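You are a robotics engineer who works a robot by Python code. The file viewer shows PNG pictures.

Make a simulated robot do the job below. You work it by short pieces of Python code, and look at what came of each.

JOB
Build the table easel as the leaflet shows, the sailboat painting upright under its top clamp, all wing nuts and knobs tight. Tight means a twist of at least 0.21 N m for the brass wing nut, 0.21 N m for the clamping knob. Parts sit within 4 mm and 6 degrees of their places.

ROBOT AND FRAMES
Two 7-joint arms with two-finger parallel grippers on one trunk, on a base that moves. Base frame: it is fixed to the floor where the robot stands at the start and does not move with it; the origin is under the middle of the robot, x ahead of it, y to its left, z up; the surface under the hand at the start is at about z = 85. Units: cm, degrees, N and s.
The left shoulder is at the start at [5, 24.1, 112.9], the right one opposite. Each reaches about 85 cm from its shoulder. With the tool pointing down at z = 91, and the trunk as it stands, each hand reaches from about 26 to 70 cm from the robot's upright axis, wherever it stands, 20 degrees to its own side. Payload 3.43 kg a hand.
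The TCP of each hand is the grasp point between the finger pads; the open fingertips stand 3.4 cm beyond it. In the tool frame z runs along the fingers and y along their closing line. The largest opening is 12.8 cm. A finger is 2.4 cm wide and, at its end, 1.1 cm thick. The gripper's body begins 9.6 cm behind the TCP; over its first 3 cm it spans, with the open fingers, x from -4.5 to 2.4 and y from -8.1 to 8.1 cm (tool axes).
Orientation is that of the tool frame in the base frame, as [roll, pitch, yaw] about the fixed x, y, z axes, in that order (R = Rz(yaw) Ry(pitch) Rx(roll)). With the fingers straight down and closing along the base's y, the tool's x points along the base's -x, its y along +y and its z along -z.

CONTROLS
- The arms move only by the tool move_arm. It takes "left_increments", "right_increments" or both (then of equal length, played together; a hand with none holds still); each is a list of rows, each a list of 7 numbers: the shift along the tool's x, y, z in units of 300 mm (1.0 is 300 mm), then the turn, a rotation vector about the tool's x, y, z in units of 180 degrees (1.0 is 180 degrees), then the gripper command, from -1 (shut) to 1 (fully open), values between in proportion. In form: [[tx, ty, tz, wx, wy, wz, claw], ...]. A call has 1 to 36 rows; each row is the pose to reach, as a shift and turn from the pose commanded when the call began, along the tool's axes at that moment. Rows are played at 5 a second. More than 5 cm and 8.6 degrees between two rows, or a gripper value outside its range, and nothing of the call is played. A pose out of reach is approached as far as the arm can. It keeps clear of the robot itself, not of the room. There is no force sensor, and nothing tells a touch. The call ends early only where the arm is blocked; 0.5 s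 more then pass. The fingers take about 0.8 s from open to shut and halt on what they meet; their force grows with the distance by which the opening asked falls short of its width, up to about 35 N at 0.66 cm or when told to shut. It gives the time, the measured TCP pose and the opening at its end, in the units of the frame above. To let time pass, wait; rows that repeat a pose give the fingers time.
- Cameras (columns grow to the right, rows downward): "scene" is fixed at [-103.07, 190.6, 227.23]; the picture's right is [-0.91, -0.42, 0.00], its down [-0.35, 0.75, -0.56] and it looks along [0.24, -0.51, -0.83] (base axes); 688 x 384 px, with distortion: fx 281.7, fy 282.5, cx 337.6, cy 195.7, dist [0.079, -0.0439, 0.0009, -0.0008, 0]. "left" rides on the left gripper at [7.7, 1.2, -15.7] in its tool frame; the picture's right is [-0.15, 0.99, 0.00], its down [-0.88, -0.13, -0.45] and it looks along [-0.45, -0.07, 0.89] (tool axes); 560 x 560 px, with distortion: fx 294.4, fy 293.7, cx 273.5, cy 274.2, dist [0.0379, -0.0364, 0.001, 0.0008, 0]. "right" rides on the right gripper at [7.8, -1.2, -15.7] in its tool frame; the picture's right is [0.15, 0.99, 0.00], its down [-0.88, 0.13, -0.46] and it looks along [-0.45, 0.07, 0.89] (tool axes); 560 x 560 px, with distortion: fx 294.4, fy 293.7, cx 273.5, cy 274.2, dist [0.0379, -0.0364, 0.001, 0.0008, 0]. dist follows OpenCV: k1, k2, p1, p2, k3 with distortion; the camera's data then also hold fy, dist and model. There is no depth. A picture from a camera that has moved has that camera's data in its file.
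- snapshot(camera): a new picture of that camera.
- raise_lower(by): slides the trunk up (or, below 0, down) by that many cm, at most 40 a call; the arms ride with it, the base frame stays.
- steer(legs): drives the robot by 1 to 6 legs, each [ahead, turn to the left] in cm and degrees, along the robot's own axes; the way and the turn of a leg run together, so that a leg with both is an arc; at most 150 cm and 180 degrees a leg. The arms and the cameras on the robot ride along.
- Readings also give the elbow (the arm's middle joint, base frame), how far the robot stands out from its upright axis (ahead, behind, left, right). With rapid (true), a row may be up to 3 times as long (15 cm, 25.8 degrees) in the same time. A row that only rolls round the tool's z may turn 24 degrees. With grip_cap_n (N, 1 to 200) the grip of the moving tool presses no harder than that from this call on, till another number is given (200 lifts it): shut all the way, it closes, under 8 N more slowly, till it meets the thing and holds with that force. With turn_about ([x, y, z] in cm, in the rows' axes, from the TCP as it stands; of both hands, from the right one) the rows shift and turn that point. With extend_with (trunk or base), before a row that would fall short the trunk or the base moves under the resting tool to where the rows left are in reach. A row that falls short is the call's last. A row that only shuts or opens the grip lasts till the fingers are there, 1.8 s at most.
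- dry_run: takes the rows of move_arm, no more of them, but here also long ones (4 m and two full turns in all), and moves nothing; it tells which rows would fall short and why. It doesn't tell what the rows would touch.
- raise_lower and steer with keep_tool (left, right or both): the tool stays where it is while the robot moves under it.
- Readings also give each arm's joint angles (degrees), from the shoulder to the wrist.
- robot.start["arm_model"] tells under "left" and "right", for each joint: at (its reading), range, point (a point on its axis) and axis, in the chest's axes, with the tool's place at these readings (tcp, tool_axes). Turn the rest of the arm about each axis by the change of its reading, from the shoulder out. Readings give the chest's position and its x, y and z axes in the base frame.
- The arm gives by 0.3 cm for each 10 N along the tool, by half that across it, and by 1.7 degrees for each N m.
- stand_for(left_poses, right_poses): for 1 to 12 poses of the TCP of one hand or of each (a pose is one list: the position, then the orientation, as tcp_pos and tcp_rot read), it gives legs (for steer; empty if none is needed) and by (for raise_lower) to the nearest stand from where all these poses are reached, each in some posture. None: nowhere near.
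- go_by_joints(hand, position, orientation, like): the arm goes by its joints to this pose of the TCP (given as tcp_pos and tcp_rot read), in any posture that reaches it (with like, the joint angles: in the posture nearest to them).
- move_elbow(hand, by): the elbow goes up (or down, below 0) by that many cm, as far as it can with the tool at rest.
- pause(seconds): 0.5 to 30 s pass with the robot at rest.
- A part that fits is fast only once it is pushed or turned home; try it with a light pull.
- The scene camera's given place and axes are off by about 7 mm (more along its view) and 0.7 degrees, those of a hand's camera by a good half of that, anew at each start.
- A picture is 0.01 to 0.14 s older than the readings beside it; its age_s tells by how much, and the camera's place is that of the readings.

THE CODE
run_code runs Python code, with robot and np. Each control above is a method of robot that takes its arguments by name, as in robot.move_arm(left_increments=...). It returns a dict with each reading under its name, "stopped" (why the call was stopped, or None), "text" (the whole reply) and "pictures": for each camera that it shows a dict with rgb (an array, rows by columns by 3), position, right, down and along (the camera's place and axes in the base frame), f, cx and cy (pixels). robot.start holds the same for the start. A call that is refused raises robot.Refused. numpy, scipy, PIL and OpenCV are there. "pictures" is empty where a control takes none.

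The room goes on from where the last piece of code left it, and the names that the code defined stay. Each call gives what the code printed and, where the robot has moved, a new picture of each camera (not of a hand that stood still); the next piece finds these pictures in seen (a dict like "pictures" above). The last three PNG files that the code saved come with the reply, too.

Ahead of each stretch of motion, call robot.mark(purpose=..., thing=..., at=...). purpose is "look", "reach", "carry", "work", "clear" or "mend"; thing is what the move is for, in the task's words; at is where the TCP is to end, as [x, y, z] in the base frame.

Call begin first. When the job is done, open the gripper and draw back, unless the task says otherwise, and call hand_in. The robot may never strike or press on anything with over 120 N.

Request:
begin()

```text
The code runs in /workdir/runs/start0.
clock: 0.0
left_tcp_pos: [35.33, 34.46, 114.93]
left_tcp_rot: [180.0, 0.0, -179.9]
left_gripper_width: 12.81
left_joint angles: [-5.6, 129.5, 29.2, 103.2, 133.6, -97.8, 29.0]
left_elbow: [8.72, 47.46, 133.01]
right_tcp_pos: [37.27, -1.52, 111.05]
right_tcp_rot: [180.0, 0.0, 180.0]
right_gripper_width: 12.82
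right_joint angles: [104.9, 11.3, -66.6, 92.7, -72.5, 114.7, -91.7]
right_elbow: [34.23, -28.34, 121.7]
trunk travel left (down, up): [-30.0, 10.1]
robot x, y, heading: [-0.01, -0.08, -0.1]
stands out: [42.0, 28.0, 54.8, 34.7]
chest position: [-0.05, -0.04, 112.81]
chest axes: [[1.0, 0.0, 0.0], [0.0, 1.0, 0.0], [0.0, 0.0, 1.0]]
at 0 s; pictures: scene, right, left
```

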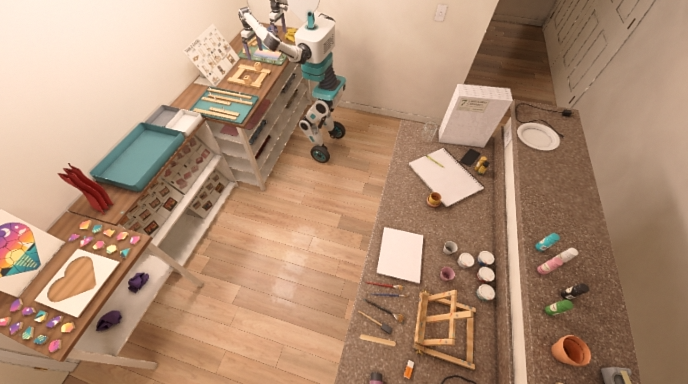

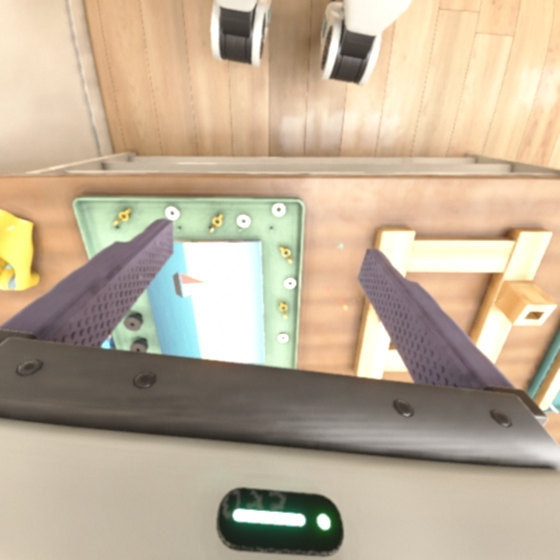

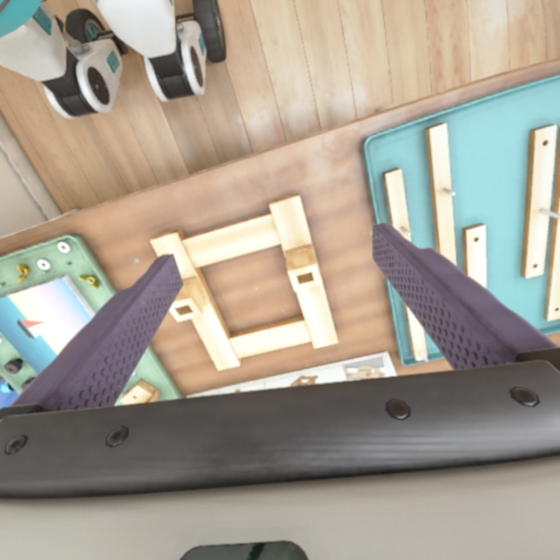

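```python
from PIL import Image
import cv2, os, json
print(robot.start.keys())
print(robot.start['text'] if 'text' in robot.start else '')
print(robot.start['arm_model'])
for k,p in robot.start['pictures'].items():
    print(k,{a:b for a,b in p.items() if a!='rgb'}, p['rgb'].shape)
P=robot.start['pictures']
def up(rgb,box,s,name):
    im=Image.fromarray(rgb).crop(box); im=im.resize((int(im.width*s),int(im.height*s)),Image.LANCZOS); im.save(name)
up(P['scene']['rgb'],(160,0,360,150),6,'a.png')
up(P['left']['rgb'],(0,40,560,440),2.4,'b.png')
up(P['right']['rgb'],(0,150,560,440),2.4,'c.png')
print(os.getcwd(), os.listdir('.'))
```

```text
dict_keys(['stopped', 'text', 'clock', 'left_tcp_pos', 'left_tcp_rot', 'left_gripper_width', 'left_joint angles', 'left_elbow', 'right_tcp_pos', 'right_tcp_rot', 'right_gripper_width', 'right_joint angles', 'right_elbow', 'trunk travel left (down, up)', 'robot x, y, heading', 'stands out', 'chest position', 'chest axes', 'pictures', 'arm_model'])
clock: 0.0
left_tcp_pos: [35.33, 34.46, 114.93]
left_tcp_rot: [180.0, 0.0, -179.9]
left_gripper_width: 12.81
left_joint angles: [-5.6, 129.5, 29.2, 103.2, 133.6, -97.8, 29.0]
left_elbow: [8.72, 47.46, 133.01]
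right_tcp_pos: [37.27, -1.52, 111.05]
right_tcp_rot: [180.0, 0.0, 180.0]
right_gripper_width: 12.82
right_joint angles: [104.9, 11.3, -66.6, 92.7, -72.5, 114.7, -91.7]
right_elbow: [34.23, -28.34, 121.7]
trunk travel left (down, up): [-30.0, 10.1]
robot x, y, heading: [-0.01, -0.08, -0.1]
stands out: [42.0, 28.0, 54.8, 34.7]
chest position: [-0.05, -0.04, 112.81]
chest axes: [[1.0, 0.0, 0.0], [0.0, 1.0, 0.0], [0.0, 0.0, 1.0]]
{'left': {'at': [-5.56, 129.53, 29.17, 103.22, 133.57, -97.83, 28.96], 'range': [[-66.0, 170.0], [-23.0, 147.0], [-147.0, 147.0], [2.0, 144.0], [-164.0, 164.0], [-115.0, 115.0], [-172.0, 172.0]], 'point': [[5.0, 17.68, 0.0], [5.0, 24.12, 0.0], [5.57, 31.29, 5.89], [8.72, 47.4, 20.22], [17.58, 44.17, 22.9], [35.28, 34.41, 25.7], [35.28, 34.41, 20.2]], 'axis': [[0.0, -1.0, 0.0], [0.9953, 0.0, -0.0968], [-0.0616, -0.7713, -0.6335], [0.4199, 0.5558, -0.7175], [-0.8674, 0.4784, -0.1371], [-0.4829, -0.8757, -0.0004], [-0.0009, 0.0001, 1.0]], 'slides': [False, False, False, False, False, False, False], 'tcp': [35.3, 34.41, 2.1], 'tool_axes': [[-1.0, -0.0015, -0.0009], [-0.0015, 1.0, -0.0001], [0.0009, -0.0001, -1.0]]}, 'right': {'at': [104.95, 11.3, -66.57, 92.65, -72.53, 114.73, -91.71], 'range': [[-66.0, 170.0], [-23.0, 147.0], [-147.0, 147.0], [2.0, 144.0], [-164.0, 164.0], [-115.0, 115.0], [-172.0, 172.0]], 'point': [[5.0, -17.67, 0.0], [5.0, -24.11, 0.0], [13.81, -25.94, 2.35], [34.51, -28.39, 8.7], [36.67, -19.98, 13.26], [37.23, -1.46, 21.8], [37.23, -1.46, 16.3]], 'axis': [[0.0, -1.0, 0.0], [0.258, 0.0, -0.9662], [0.9474, -0.1959, 0.253], [-0.312, -0.3899, 0.8664], [0.0272, 0.9079, 0.4183], [-0.9996, 0.0299, 0.0], [0.0, -0.0001, -1.0]], 'slides': [False, False, False, False, False, False, False], 'tcp': [37.23, -1.46, -1.8], 'tool_axes': [[-1.0, 0.0001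, 0.0], [0.0001, 1.0, -0.0001], [0.0, -0.0001, -1.0]]}}
scene {'position': array([-103.07,  190.6 ,  227.23]), 'right': array([-0.9066, -0.4219,  0.    ]), 'down': array([-0.3486,  0.7491, -0.5634]), 'along': array([ 0.2377, -0.5108, -0.8262]), 'f': 281.7, 'cx': 337.6, 'cy': 195.7, 'fy': 282.5, 'dist': array([ 0.079 , -0.0439,  0.0009, -0.0008,  0.    ]), 'model': 'radial', 'age_s': 0.068} (384, 688, 3)
right {'position': array([ 29.55,  -2.71, 126.81]), 'right': array([-1.454e-01,  9.893e-01, -3.000e-04]), 'down': array([0.8807, 0.1296, 0.4556]), 'along': array([ 0.4508,  0.066 , -0.8901]), 'f': 294.4, 'cx': 273.5, 'cy': 274.2, 'fy': 293.7, 'dist': array([ 0.0379, -0.0364,  0.001 ,  0.0008,  0.    ]), 'model': 'radial', 'age_s': 0.089} (560, 560, 3)
left {'position': array([ 27.46,  35.72, 130.66]), 'right': array([0.1435, 0.9896, 0.001 ]), 'down': array([ 0.8804, -0.1281,  0.4566]), 'along': array([ 0.452 , -0.0646, -0.8897]), 'f': 294.4, 'cx': 273.5, 'cy': 274.2, 'fy': 293.7, 'dist': array([ 0.0379, -0.0364,  0.001 ,  0.0008,  0.    ]), 'model': 'radial', 'age_s': 0.066} (560, 560, 3)
/workdir/runs/start0 ['now.json', '.link', '.new', 'a.png', '.mark', 'c.png', '.shown', 'printed.txt', 'pics', 'b.png']
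at 0 s; pictures: a.png, b.png, c.png
```

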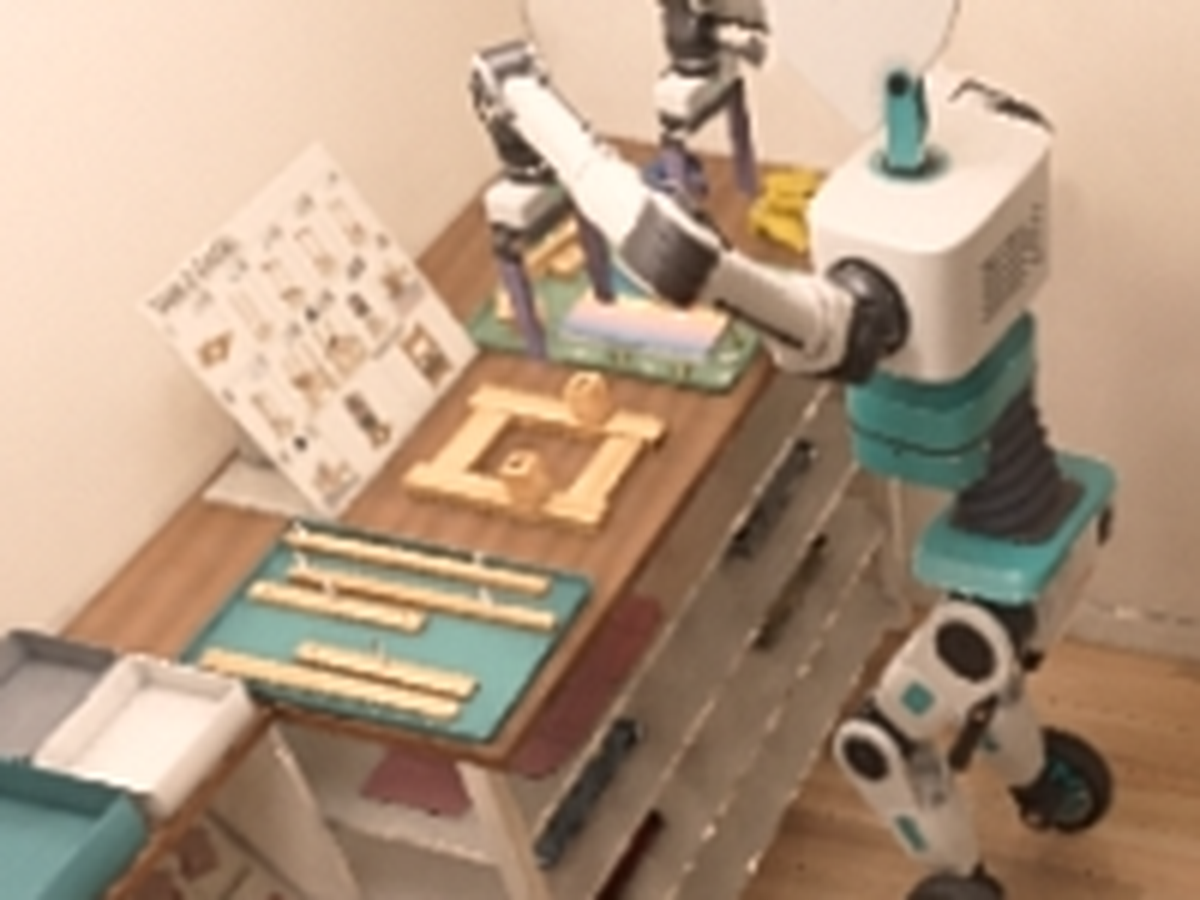

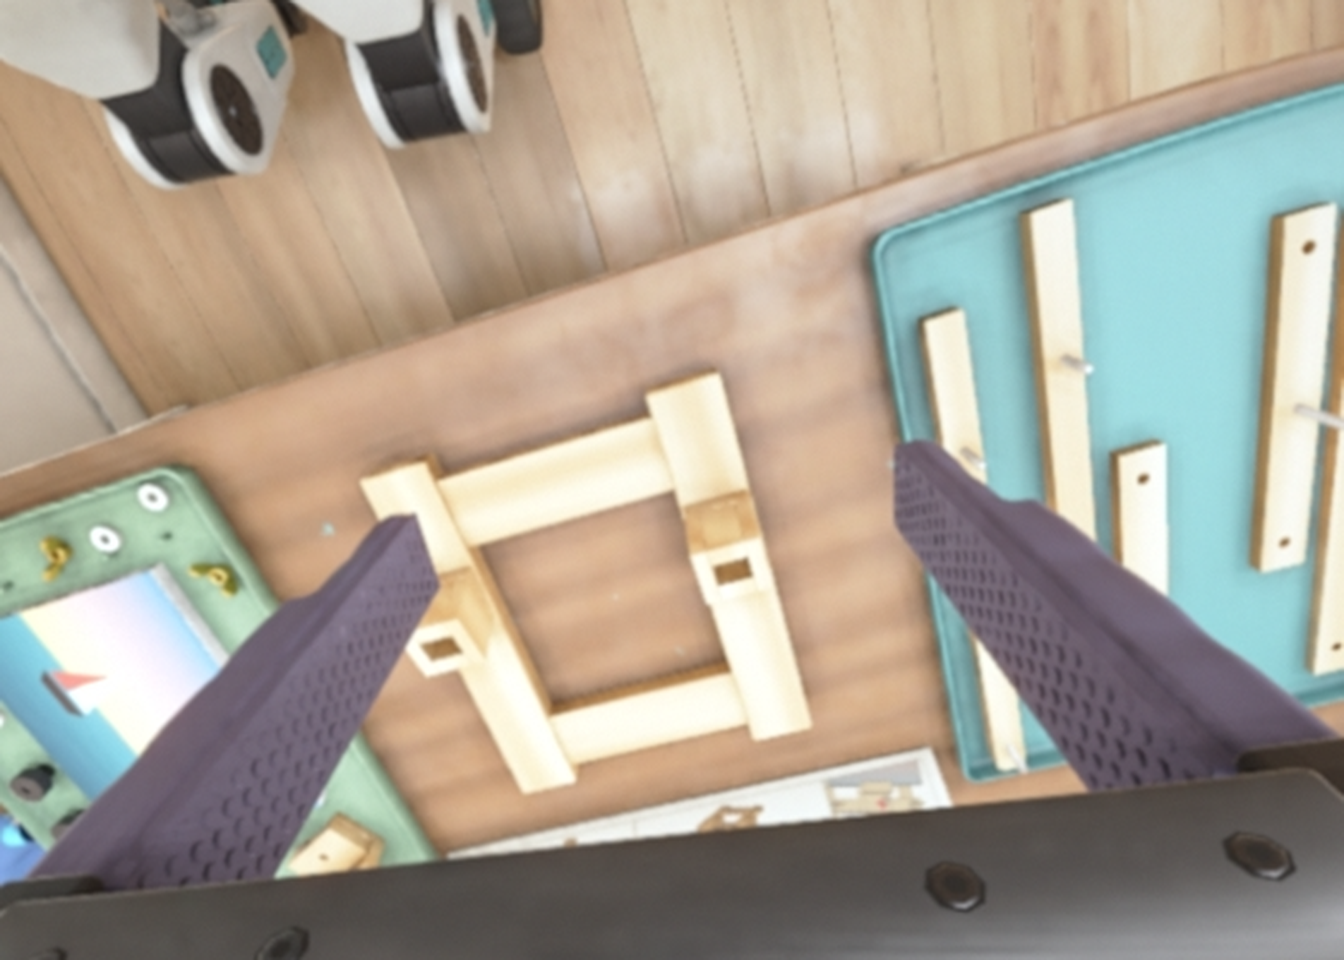

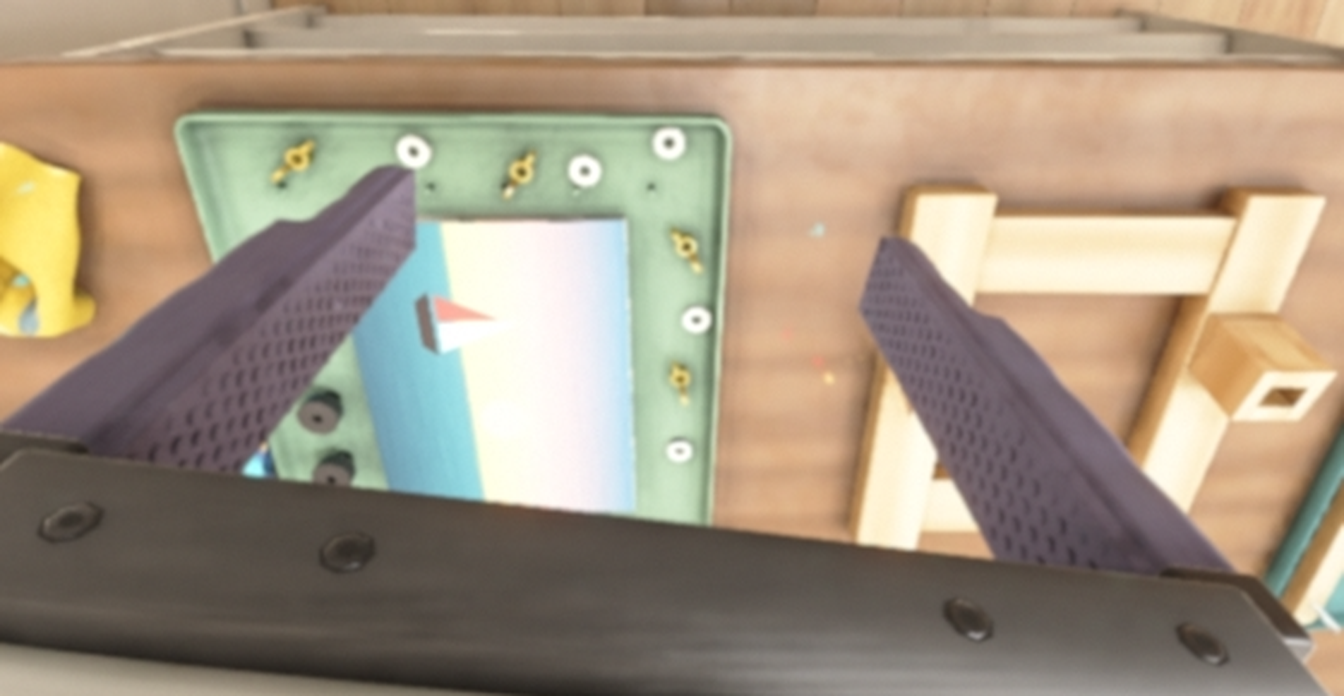

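```python
lib = r'''
import numpy as np, cv2
from PIL import Image, ImageDraw
from scipy.spatial.transform import Rotation as Rot, Slerp
np.set_printoptions(precision=2,suppress=True,linewidth=160)
def Kof(p): return np.array([[p['f'],0,p['cx']],[0,p.get('fy',p['f']),p['cy']],[0,0,1.]])
def Rcam(p):
    M=np.array([p['right'],p['down'],p['along']],float).T
    U,S,Vt=np.linalg.svd(M); return U@Vt
def ray(p,u,v):
    n=cv2.undistortPoints(np.array([[[u,v]]],float),Kof(p),np.array(p['dist'],float))[0,0]
    d=Rcam(p)@np.array([n[0],n[1],1.]); return np.array(p['position'],float), d/np.linalg.norm(d)
def onz(p,u,v,z):
    o,d=ray(p,u,v); return o+d*(z-o[2])/d[2]
def onplane(p,u,v,p0,n):
    o,d=ray(p,u,v); n=np.array(n,float); return o+d*((np.array(p0)-o)@n)/(d@n)
def proj(p,X):
    X=np.atleast_2d(np.array(X,float)); c=(X-np.array(p['position']))@Rcam(p)
    uv,_=cv2.projectPoints(c.reshape(-1,1,3),np.zeros(3),np.zeros(3),Kof(p),np.array(p['dist'],float))
    return uv.reshape(-1,2)
def tri(obs):
    A=np.zeros((3,3));b=np.zeros(3);rs=[]
    for p,u,v in obs:
        o,d=ray(p,u,v); M=np.eye(3)-np.outer(d,d); A+=M;b+=M@o; rs.append((o,M))
    X=np.linalg.solve(A,b); return X,[round(float(np.linalg.norm(M@(X-o))),2) for o,M in rs]
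def RR(rpy): return Rot.from_euler('xyz',rpy,degrees=True).as_matrix()
def RPY(R): return Rot.from_matrix(R).as_euler('xyz',degrees=True)
def rv(axis,deg):
    a=np.array(axis,float); return Rot.from_rotvec(a/np.linalg.norm(a)*np.radians(deg)).as_matrix()
def unit(a):
    a=np.array(a,float); return a/np.linalg.norm(a)
def frame(z,y):
    z=unit(z); y=np.array(y,float); y=unit(y-(y@z)*z); return np.array([np.cross(y,z),y,z]).T
def crop(p,box,s,name,grid=None,pts=None,lines=None,gamma=1.0):
    rgb=p['rgb'] if isinstance(p,dict) else p
    if gamma!=1: rgb=(255*(rgb/255.)**gamma).astype(np.uint8)
    box=tuple(int(round(b)) for b in box)
    im=Image.fromarray(rgb).crop(box); im=im.resize((int(im.width*s),int(im.height*s)),Image.BICUBIC)
    d=ImageDraw.Draw(im)
    f=lambda u,v:((u+.5-box[0])*s,(v+.5-box[1])*s)
    if grid:
        for u in range((box[0]//grid+1)*grid,box[2],grid):
            x=f(u,0)[0]; d.line([(x,0),(x,10)],fill=(255,0,0)); d.text((x+2,10),str(u),fill=(255,0,0))
            for v in range((box[1]//grid+1)*grid,box[3],grid):
                x,y=f(u,v); d.line([(x-2,y),(x+2,y)],fill=(0,0,255)); d.line([(x,y-2),(x,y+2)],fill=(0,0,255))
        for v in range((box[1]//grid+1)*grid,box[3],grid):
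            y=f(0,v)[1]; d.line([(0,y),(10,y)],fill=(255,0,0)); d.text((12,y-5),str(v),fill=(255,0,0))
    if pts is not None:
        for u,v in pts:
            x,y=f(u,v); d.ellipse([x-3,y-3,x+3,y+3],outline=(255,0,255))
    if lines is not None:
        for L in lines:
            d.line([f(u,v) for u,v in L],fill=(255,0,0),width=1)
    im.save(name); return im
def ortho(p,o,ex,ey,rx,ry,s,name=None,grid=None,gamma=1.0,lines=None):
    # picture of a plane: columns along ex (rx range), rows along ey (ry range), s px per cm
    o=np.array(o,float);ex=np.array(ex,float);ey=np.array(ey,float)
    a=rx[0]+(np.arange(int(abs(rx[1]-rx[0])*s))+.5)/s*np.sign(rx[1]-rx[0]); b=ry[0]+(np.arange(int(abs(ry[1]-ry[0])*s))+.5)/s*np.sign(ry[1]-ry[0])
    A,B=np.meshgrid(a,b); X=o+A[...,None]*ex+B[...,None]*ey
    c=(X.reshape(-1,3)-np.array(p['position']))@Rcam(p)
    x=c[:,0]/c[:,2];y=c[:,1]/c[:,2];r2=x*x+y*y;k1,k2,p1,p2,k3=p['dist']
    fr=1+k1*r2+k2*r2*r2
    xd=x*fr+2*p1*x*y+p2*(r2+2*x*x); yd=y*fr+p1*(r2+2*y*y)+2*p2*x*y
    u=(xd*p['f']+p['cx']); v=(yd*p['fy']+p['cy']); bad=(c[:,2]<=0)|(r2>2.6); u[bad]=-10
    out=cv2.remap(p['rgb'],u.reshape(A.shape).astype(np.float32),v.reshape(A.shape).astype(np.float32),cv2.INTER_CUBIC)
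    if gamma!=1: out=(255*(out/255.)**gamma).astype(np.uint8)
    im=Image.fromarray(out)
    d=ImageDraw.Draw(im)
    f=lambda aa,bb:(abs(aa-rx[0])*s,abs(bb-ry[0])*s)
    if grid:
        As=np.arange(np.ceil(min(rx)/grid)*grid,max(rx),grid);Bs=np.arange(np.ceil(min(ry)/grid)*grid,max(ry),grid)
        for aa in As:
            x=f(aa,0)[0]; d.text((x+2,2),'%g'%aa,fill=(255,0,0)); d.line([(x,0),(x,8)],fill=(255,0,0))
            for bb in Bs:
                x,y=f(aa,bb); d.line([(x-3,y),(x+3,y)],fill=(0,0,255)); d.line([(x,y-3),(x,y+3)],fill=(0,0,255))
        for bb in Bs:
            y=f(0,bb)[1]; d.text((10,y-5),'%g'%bb,fill=(255,0,0)); d.line([(0,y),(8,y)],fill=(255,0,0))
    if name: im.save(name)
    return im
def top(p,z,xr,yr,s,name=None,grid=2,gamma=1.0):
    # seen from above as the robot sees it: +x up, +y left
    return ortho(p,[0,0,z],[0,1,0],[1,0,0],(max(yr),min(yr)),(max(xr),min(xr)),s,name,grid,gamma)
'''
open('lib.py','w').write(lib); exec(lib)
S=P['scene']
c={'TL':(160+137/6,302/6),'TR':(160+318/6,143/6),'BR':(160+478/6,352/6),'BL':(160+331/6,518/6)}
print(onz(S,*c['BR'],86),onz(S,*c['BL'],86))
print(onz(P['left'],930/2.4,40+748/2.4,86))
top(P['left'],85,(20,90),(-25,85),12,'a.png',5)
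top(P['right'],85,(20,90),(-45,65),12,'b.png',5)
top(S,85,(20,100),(-45,85),10,'c.png',5)
```

```text
[76.88  7.72 86.  ] [71.19 48.65 86.  ]
[70.24 52.08 86.  ]
at 0 s; pictures: a.png, b.png, c.png
```

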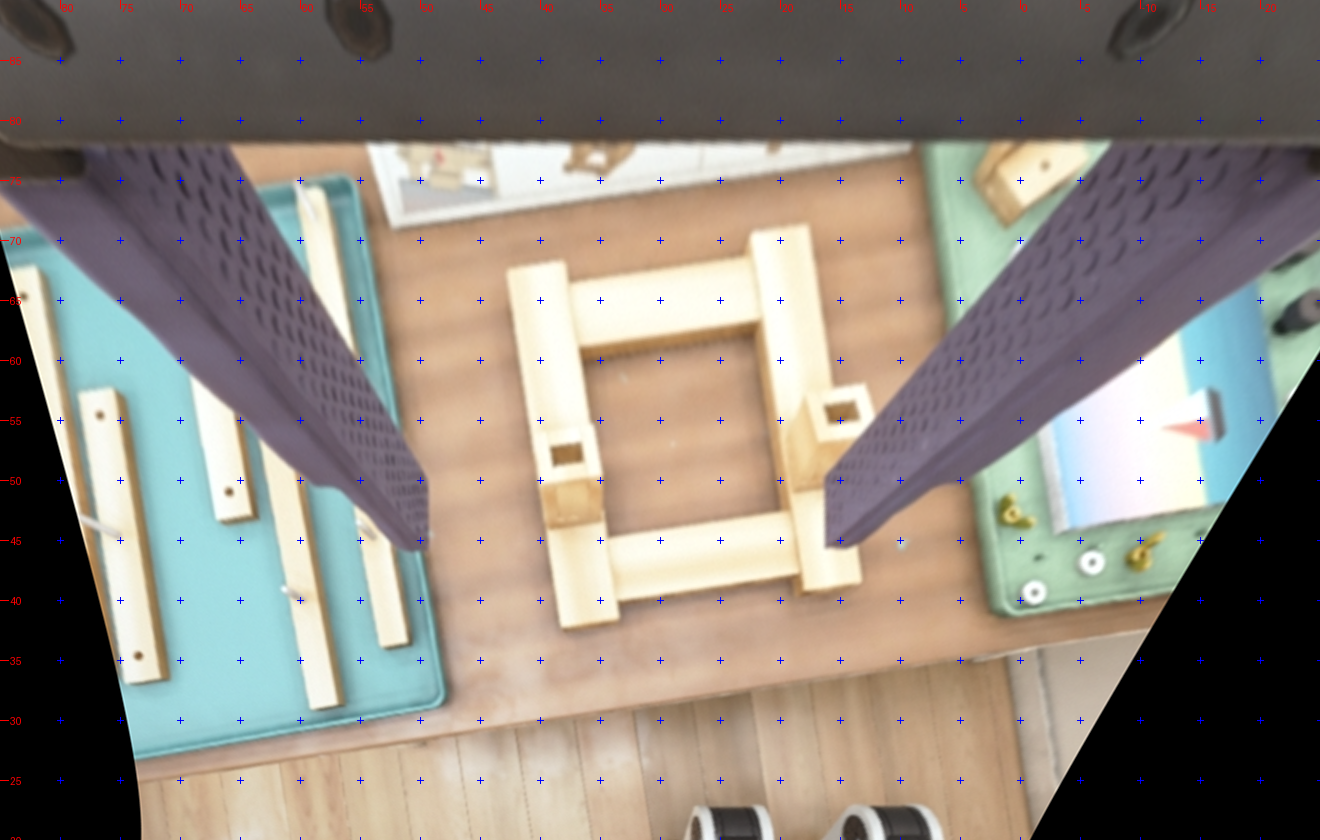

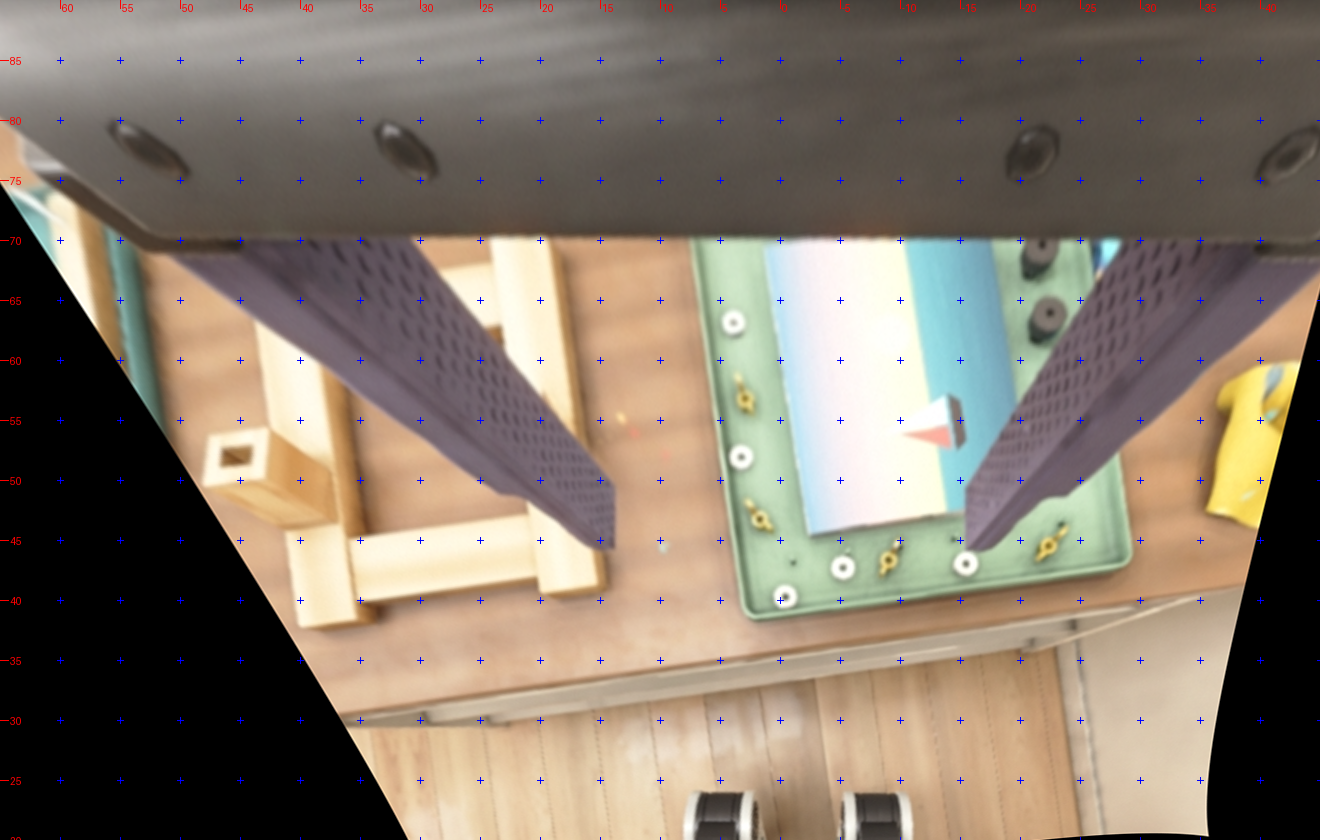

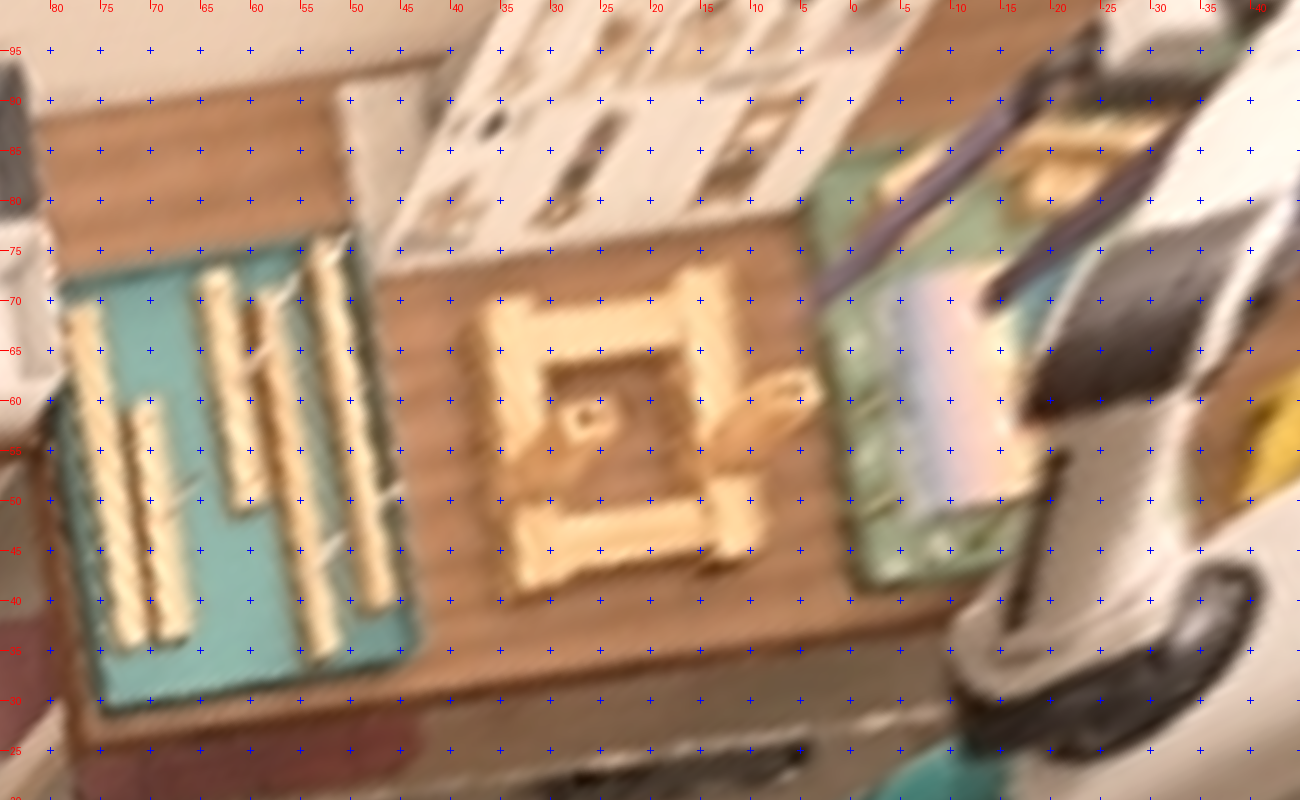

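```python
lib2 = r'''
import pickle
H={'L':'left','R':'right'}
def g_of(w): return float(np.clip(w/12.8*2-1,-1,1))
def upd(r):
    global last
    last=r
    for k,p in r.get('pictures',{}).items():
        PIC[k]=p
    return r
def meas(h): return np.array(last[H[h]+'_tcp_pos'],float), RR(last[H[h]+'_tcp_rot'])
def sync(h):
    p,R=meas(h); CMD[h]['p']=p; CMD[h]['R']=R
def state(hs='LR'):
    for h in hs:
        p,R=meas(h); e=Rot.from_matrix(R@CMD[h]['R'].T).as_rotvec()*180/np.pi
        print(h,'pos',p,'rot',np.array(last[H[h]+'_tcp_rot']),'w',last[H[h]+'_gripper_width'],'| meas-cmd',p-CMD[h]['p'],e,'\n   q',last[H[h]+'_joint angles'],'elbow',last[H[h]+'_elbow'])
    print('t',last['clock'],'stopped',last['stopped'],'base',last['robot x, y, heading'],'chest',last['chest position'])
def path(h,wps,step=3.5,astep=7.0,n=None,ease=True,blend=0.0,start=None):
    # wps: list of (p,R,g); None keeps the value. gives a list of (p,R,g) rows
    s=start or (CMD[h]['p'],CMD[h]['R'],CMD[h]['g'])
    K=[(np.array(s[0],float),s[1],s[2])]
    for p,R,g in wps:
        K.append((K[-1][0] if p is None else np.array(p,float),K[-1][1] if R is None else R,K[-1][2] if g is None else g))
    c=[0.]
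    for a,b in zip(K[:-1],K[1:]):
        ang=np.degrees(Rot.from_matrix(a[1].T@b[1]).magnitude())
        c.append(c[-1]+max(np.linalg.norm(b[0]-a[0])/step,ang/astep,1e-3))
    c=np.array(c); T=c[-1]
    sl=Slerp(c,Rot.from_matrix([k[1] for k in K])); Pp=np.array([k[0] for k in K]); G=np.array([k[2] for k in K])
    N=n or max(1,int(np.ceil(T))+(2 if ease and T>1.5 else 0))
    w=np.ones(N)
    if ease and N>=4: w[0]=.5; w[-1]=.35; w[-2]=.7
    ts=np.cumsum(w)/w.sum()*T
    out=[]
    for t in ts:
        t=min(t,T); b=min(blend,t,T-t)
        tt=np.clip(t+np.linspace(-b,b,9),0,T)
        p=np.array([np.interp(tt,c,Pp[:,i]).mean() for i in range(3)])
        out.append((p,sl([t]).as_matrix()[0],float(np.interp(t,c,G))))
    return out
def rows_of(h,rows):
    p0,R0=CMD[h]['p'],CMD[h]['R']
    return [list(map(float,np.r_[R0.T@(p-p0)/30,Rot.from_matrix(R0.T@R).as_rotvec()/np.pi,g])) for p,R,g in rows]
def play(L=None,R=None,show=True,**kw):
    rs={h:list(r) for h,r in (('L',L),('R',R)) if r}
    N=max(len(r) for r in rs.values())
    for h in rs: rs[h]+= [rs[h][-1]]*(N-len(rs[h]))
    i=0
    while i<N:
        j=min(N,i+36)
        for h in rs:
            for k in range(i,j):
                if np.degrees(Rot.from_matrix(CMD[h]['R'].T@rs[h][k][1]).magnitude())>172 : j=min(j,max(k,i+1)); break
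        a={H[h]+'_increments':rows_of(h,rs[h][i:j]) for h in rs}
        r=upd(robot.move_arm(**a,**kw))
        for h in rs:
            p,Rm,g=rs[h][j-1]; CMD[h].update(p=np.array(p),R=Rm,g=g)
        if r['stopped']:
            print('STOPPED',r['stopped']); print(r['text'])
            for h in rs: sync(h)
            break
        i=j
    if show: state(''.join(rs))
    return r
def go(h,wps,show=True,kw={},**k):
    return play(**{h:path(h,wps,**k)},show=show,**kw)
def dry(h,wps,full=False):
    rows=[];s=(CMD[h]['p'],CMD[h]['R'],CMD[h]['g'])
    for p,R,g in wps:
        s=(s[0] if p is None else np.array(p,float),s[1] if R is None else R,s[2] if g is None else g); rows.append(s)
    r=robot.dry_run(**{H[h]+'_increments':rows_of(h,rows)})
    print(r['text']); return r
def grip(h,w,cap=None,show=True):
    g=g_of(w); kw={} if cap is None else {'grip_cap_n':cap}
    return play(**{h:[(CMD[h]['p'],CMD[h]['R'],g)]},show=show,**kw)
def snap(c):
    r=robot.snapshot(camera=c); p=r['pictures'][c]; PIC[c]=p; return p
def keep(name,c):
    p=dict(snap(c))
    if c!='scene':
        h='L' if c=='left' else 'R'; p['tp'],p['tR']=meas(h)
    V[name]=p; pickle.dump(V,open('V.pkl','wb')); return p
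def mark(purpose,thing,at): robot.mark(purpose=purpose,thing=thing,at=[round(float(a),1) for a in at])
def down(yaw=0,pitch=0):
    # fingers down, leaned ahead by pitch, turned by yaw
    return rv([0,0,1],yaw)@rv([0,1,0],-pitch)@np.diag([-1.,1,-1])
'''
open('lib2.py','w').write(lib2); exec(lib2)
PIC=dict(P); V={}; last=robot.start
CMD={h:{'g':1.0} for h in 'LR'}
for h in 'LR': sync(h)
V['L0']=dict(P['left']);V['R0']=dict(P['right']);V['S0']=dict(P['scene'])
V['L0']['tp'],V['L0']['tR']=meas('L');V['R0']['tp'],V['R0']['tR']=meas('R')
# leaflet plane from scene picture
BL=onz(S,*c['BL'],86);BR=onz(S,*c['BR'],86); e=unit(BR-BL)
TL=onplane(S,*c['TL'],BL,e);TR=onplane(S,*c['TR'],BR,e); print(TL,TR)
r=dry('L',[([60,29,116],down(8,62),1)])
print(r.keys())
```

```text
[ 86.48  50.78 112.  ] [ 91.86   9.8  111.9 ]
every row is in reach
dict_keys(['stopped', 'text', 'every row is in reach', 'pictures'])
at 0 s; pictures: scene
```

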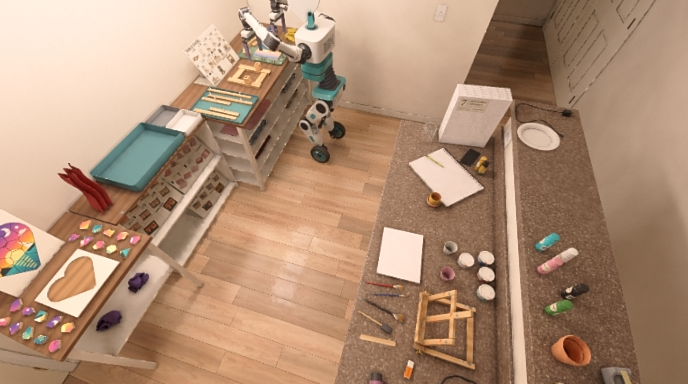

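```python
tgt=[69,28.5,111.5]
dry('L',[(tgt,down(11,50),1)])
mark('look','leaflet',tgt)
go('L',[(tgt,down(11,50),1)])
p=keep('leaf1','left')
Image.fromarray(p['rgb'][::-1,::-1]).resize((1400,1400),Image.LANCZOS).save('a.png')
```

```text
every row is in reach
L pos [ 69.    28.51 111.57] rot [ 180.    49.8 -169.1] w 12.81 | meas-cmd [0.   0.01 0.07] [-0.04  0.2  -0.1 ] 
   q [-49.2, 144.8, 51.2, 83.1, 80.6, -52.7, 62.9] elbow [25.63, 40.61, 129.01]
t 3.0 stopped None base [-0.01, -0.08, -0.1] chest [-0.06, -0.03, 112.84]
at 3 s; pictures: scene, left, a.png
```

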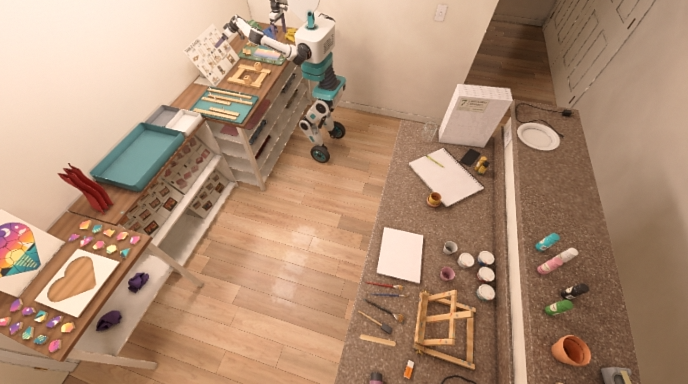

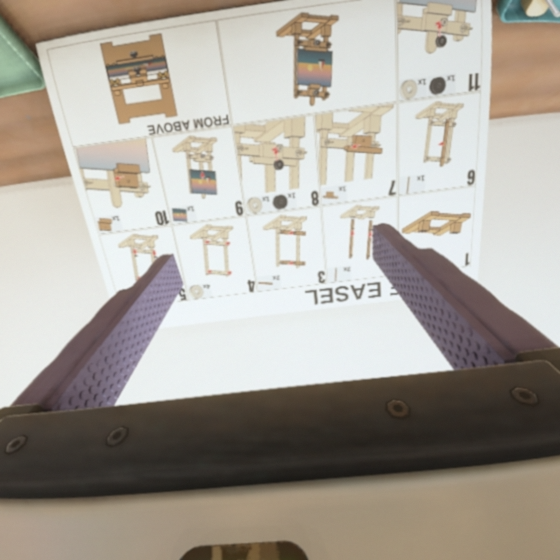

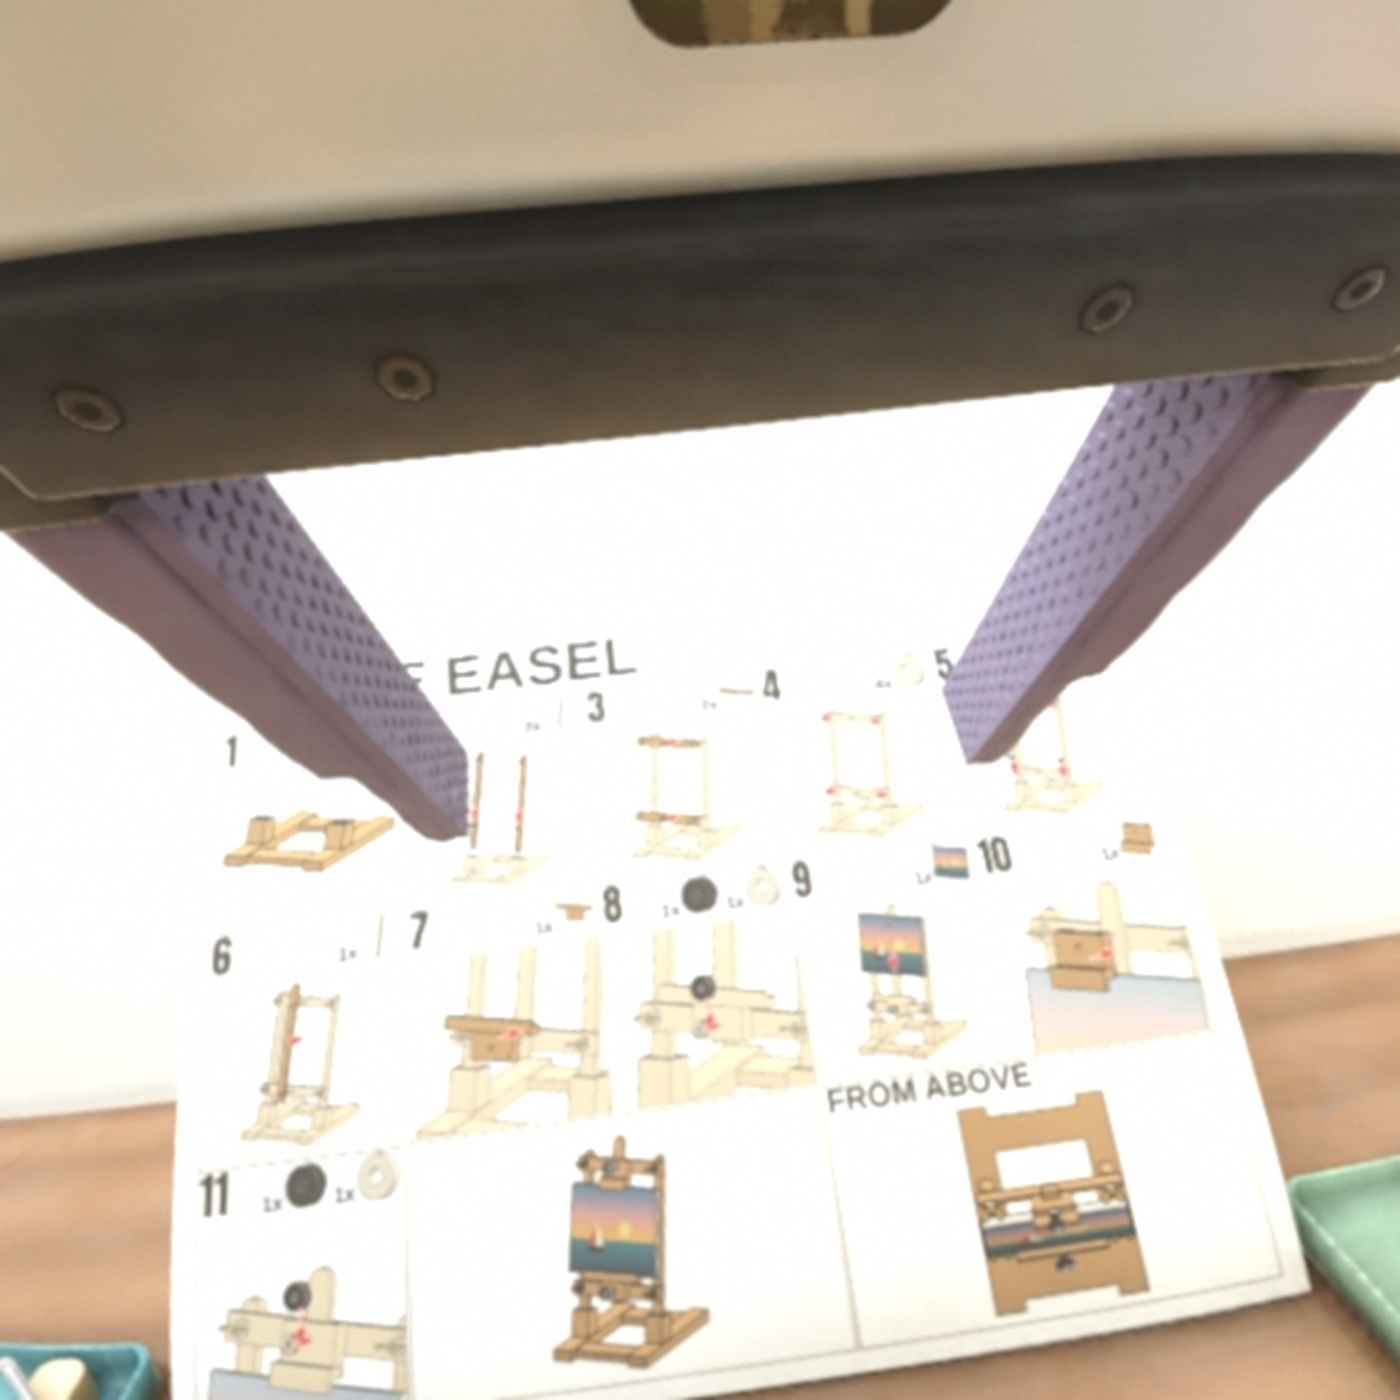

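```python
def keepn(name,c,n=4):
    ps=[keep(name,c) for i in range(n)]
    print('means',[round(float(p['rgb'].mean()),1) for p in ps])
    p=dict(ps[-1]); p['rgb']=np.mean([q['rgb'].astype(float) for q in ps],0).round().astype(np.uint8); V[name]=p; pickle.dump(V,open('V.pkl','wb')); return p
p=keepn('leaf1','left',4)
ex=unit([0.135,-0.99,0]); upv=unit([0.5*0.99,0.5*.135,0.866])
o=np.array([70.5,52,86.])
ortho(p,o,ex,upv,(-3,46),(32,-3),30,'a.png',gamma=1.6)
print(seen.keys(), seen['left']['rgb'].mean())
```

```text
means [183.4, 168.4, 180.6, 170.9]
dict_keys(['scene', 'right', 'left']) 163.55670068027212
at 3 s; pictures: a.png
```

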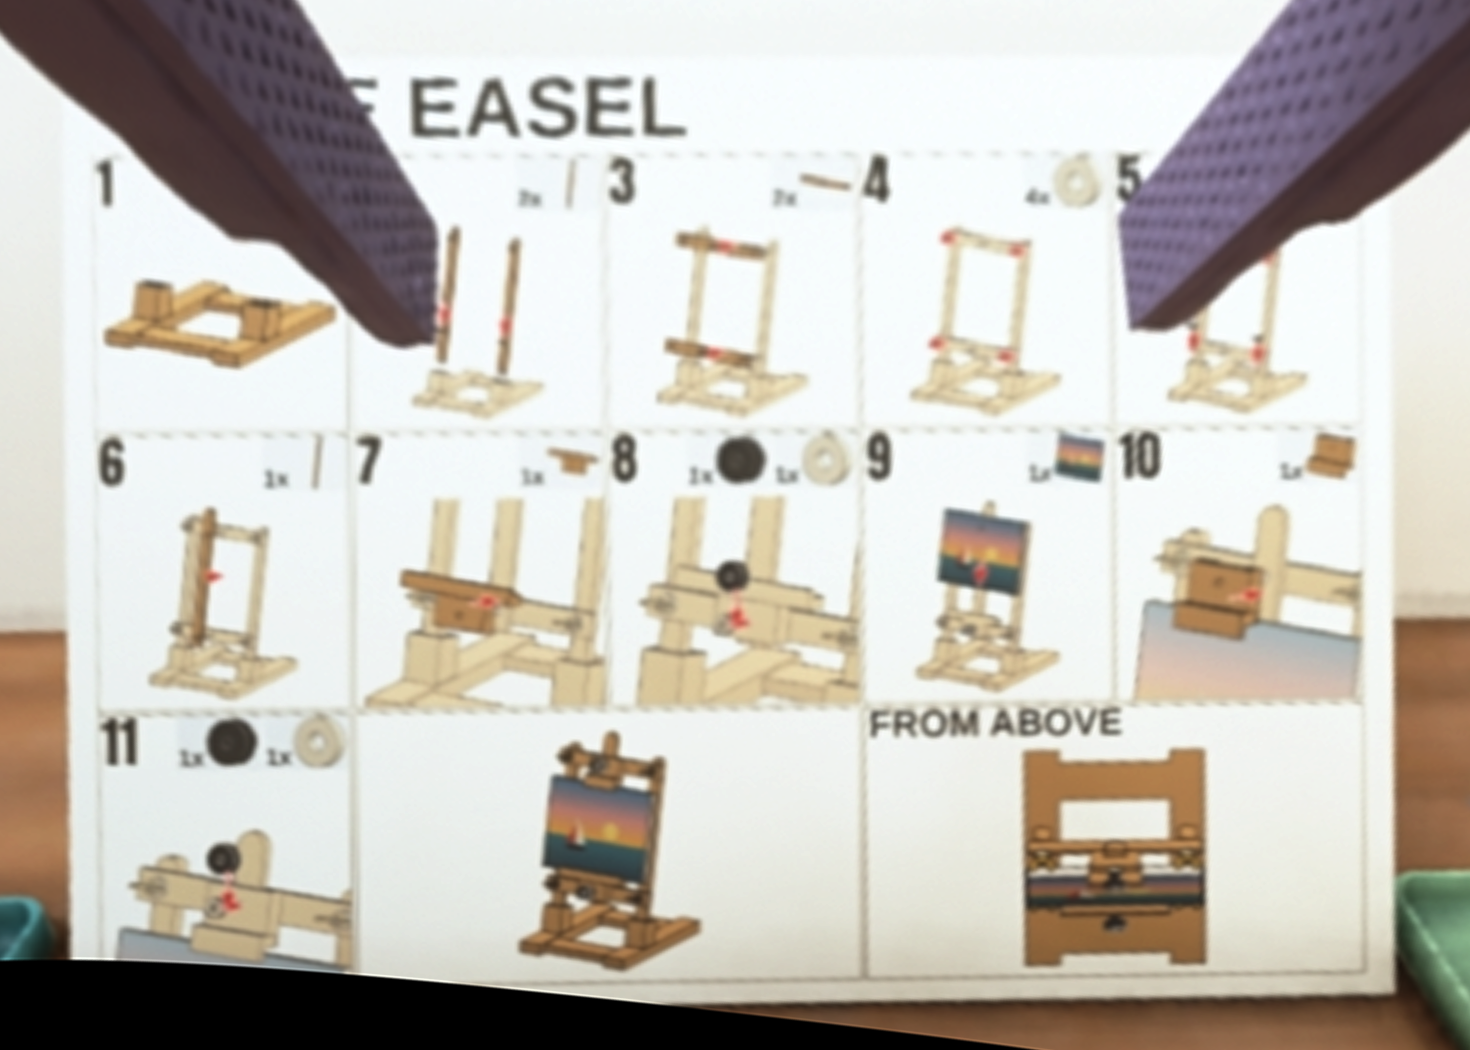

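```python
p=keepn('leaf1','left',10)
def sharp(im,r,a=1.5):
    x=np.array(im).astype(float); b=cv2.GaussianBlur(x,(0,0),r); return Image.fromarray(np.clip(x+a*(x-b),0,255).astype(np.uint8))
sharp(ortho(p,o,ex,upv,(9,43),(27,8),45,gamma=1.8),6).save('a.png')
sharp(ortho(p,o,ex,upv,(-1,22),(18,-1),60,gamma=1.8),6).save('b.png')
sharp(ortho(p,o,ex,upv,(12,40),(9,-1),55,gamma=1.0),5).save('c.png')
```

```text
means [180.4, 170.2, 178.4, 185.3, 185.2, 183.4, 180.6, 183.2, 178.8, 175.9]
at 3 s; pictures: a.png, b.png, c.png
```

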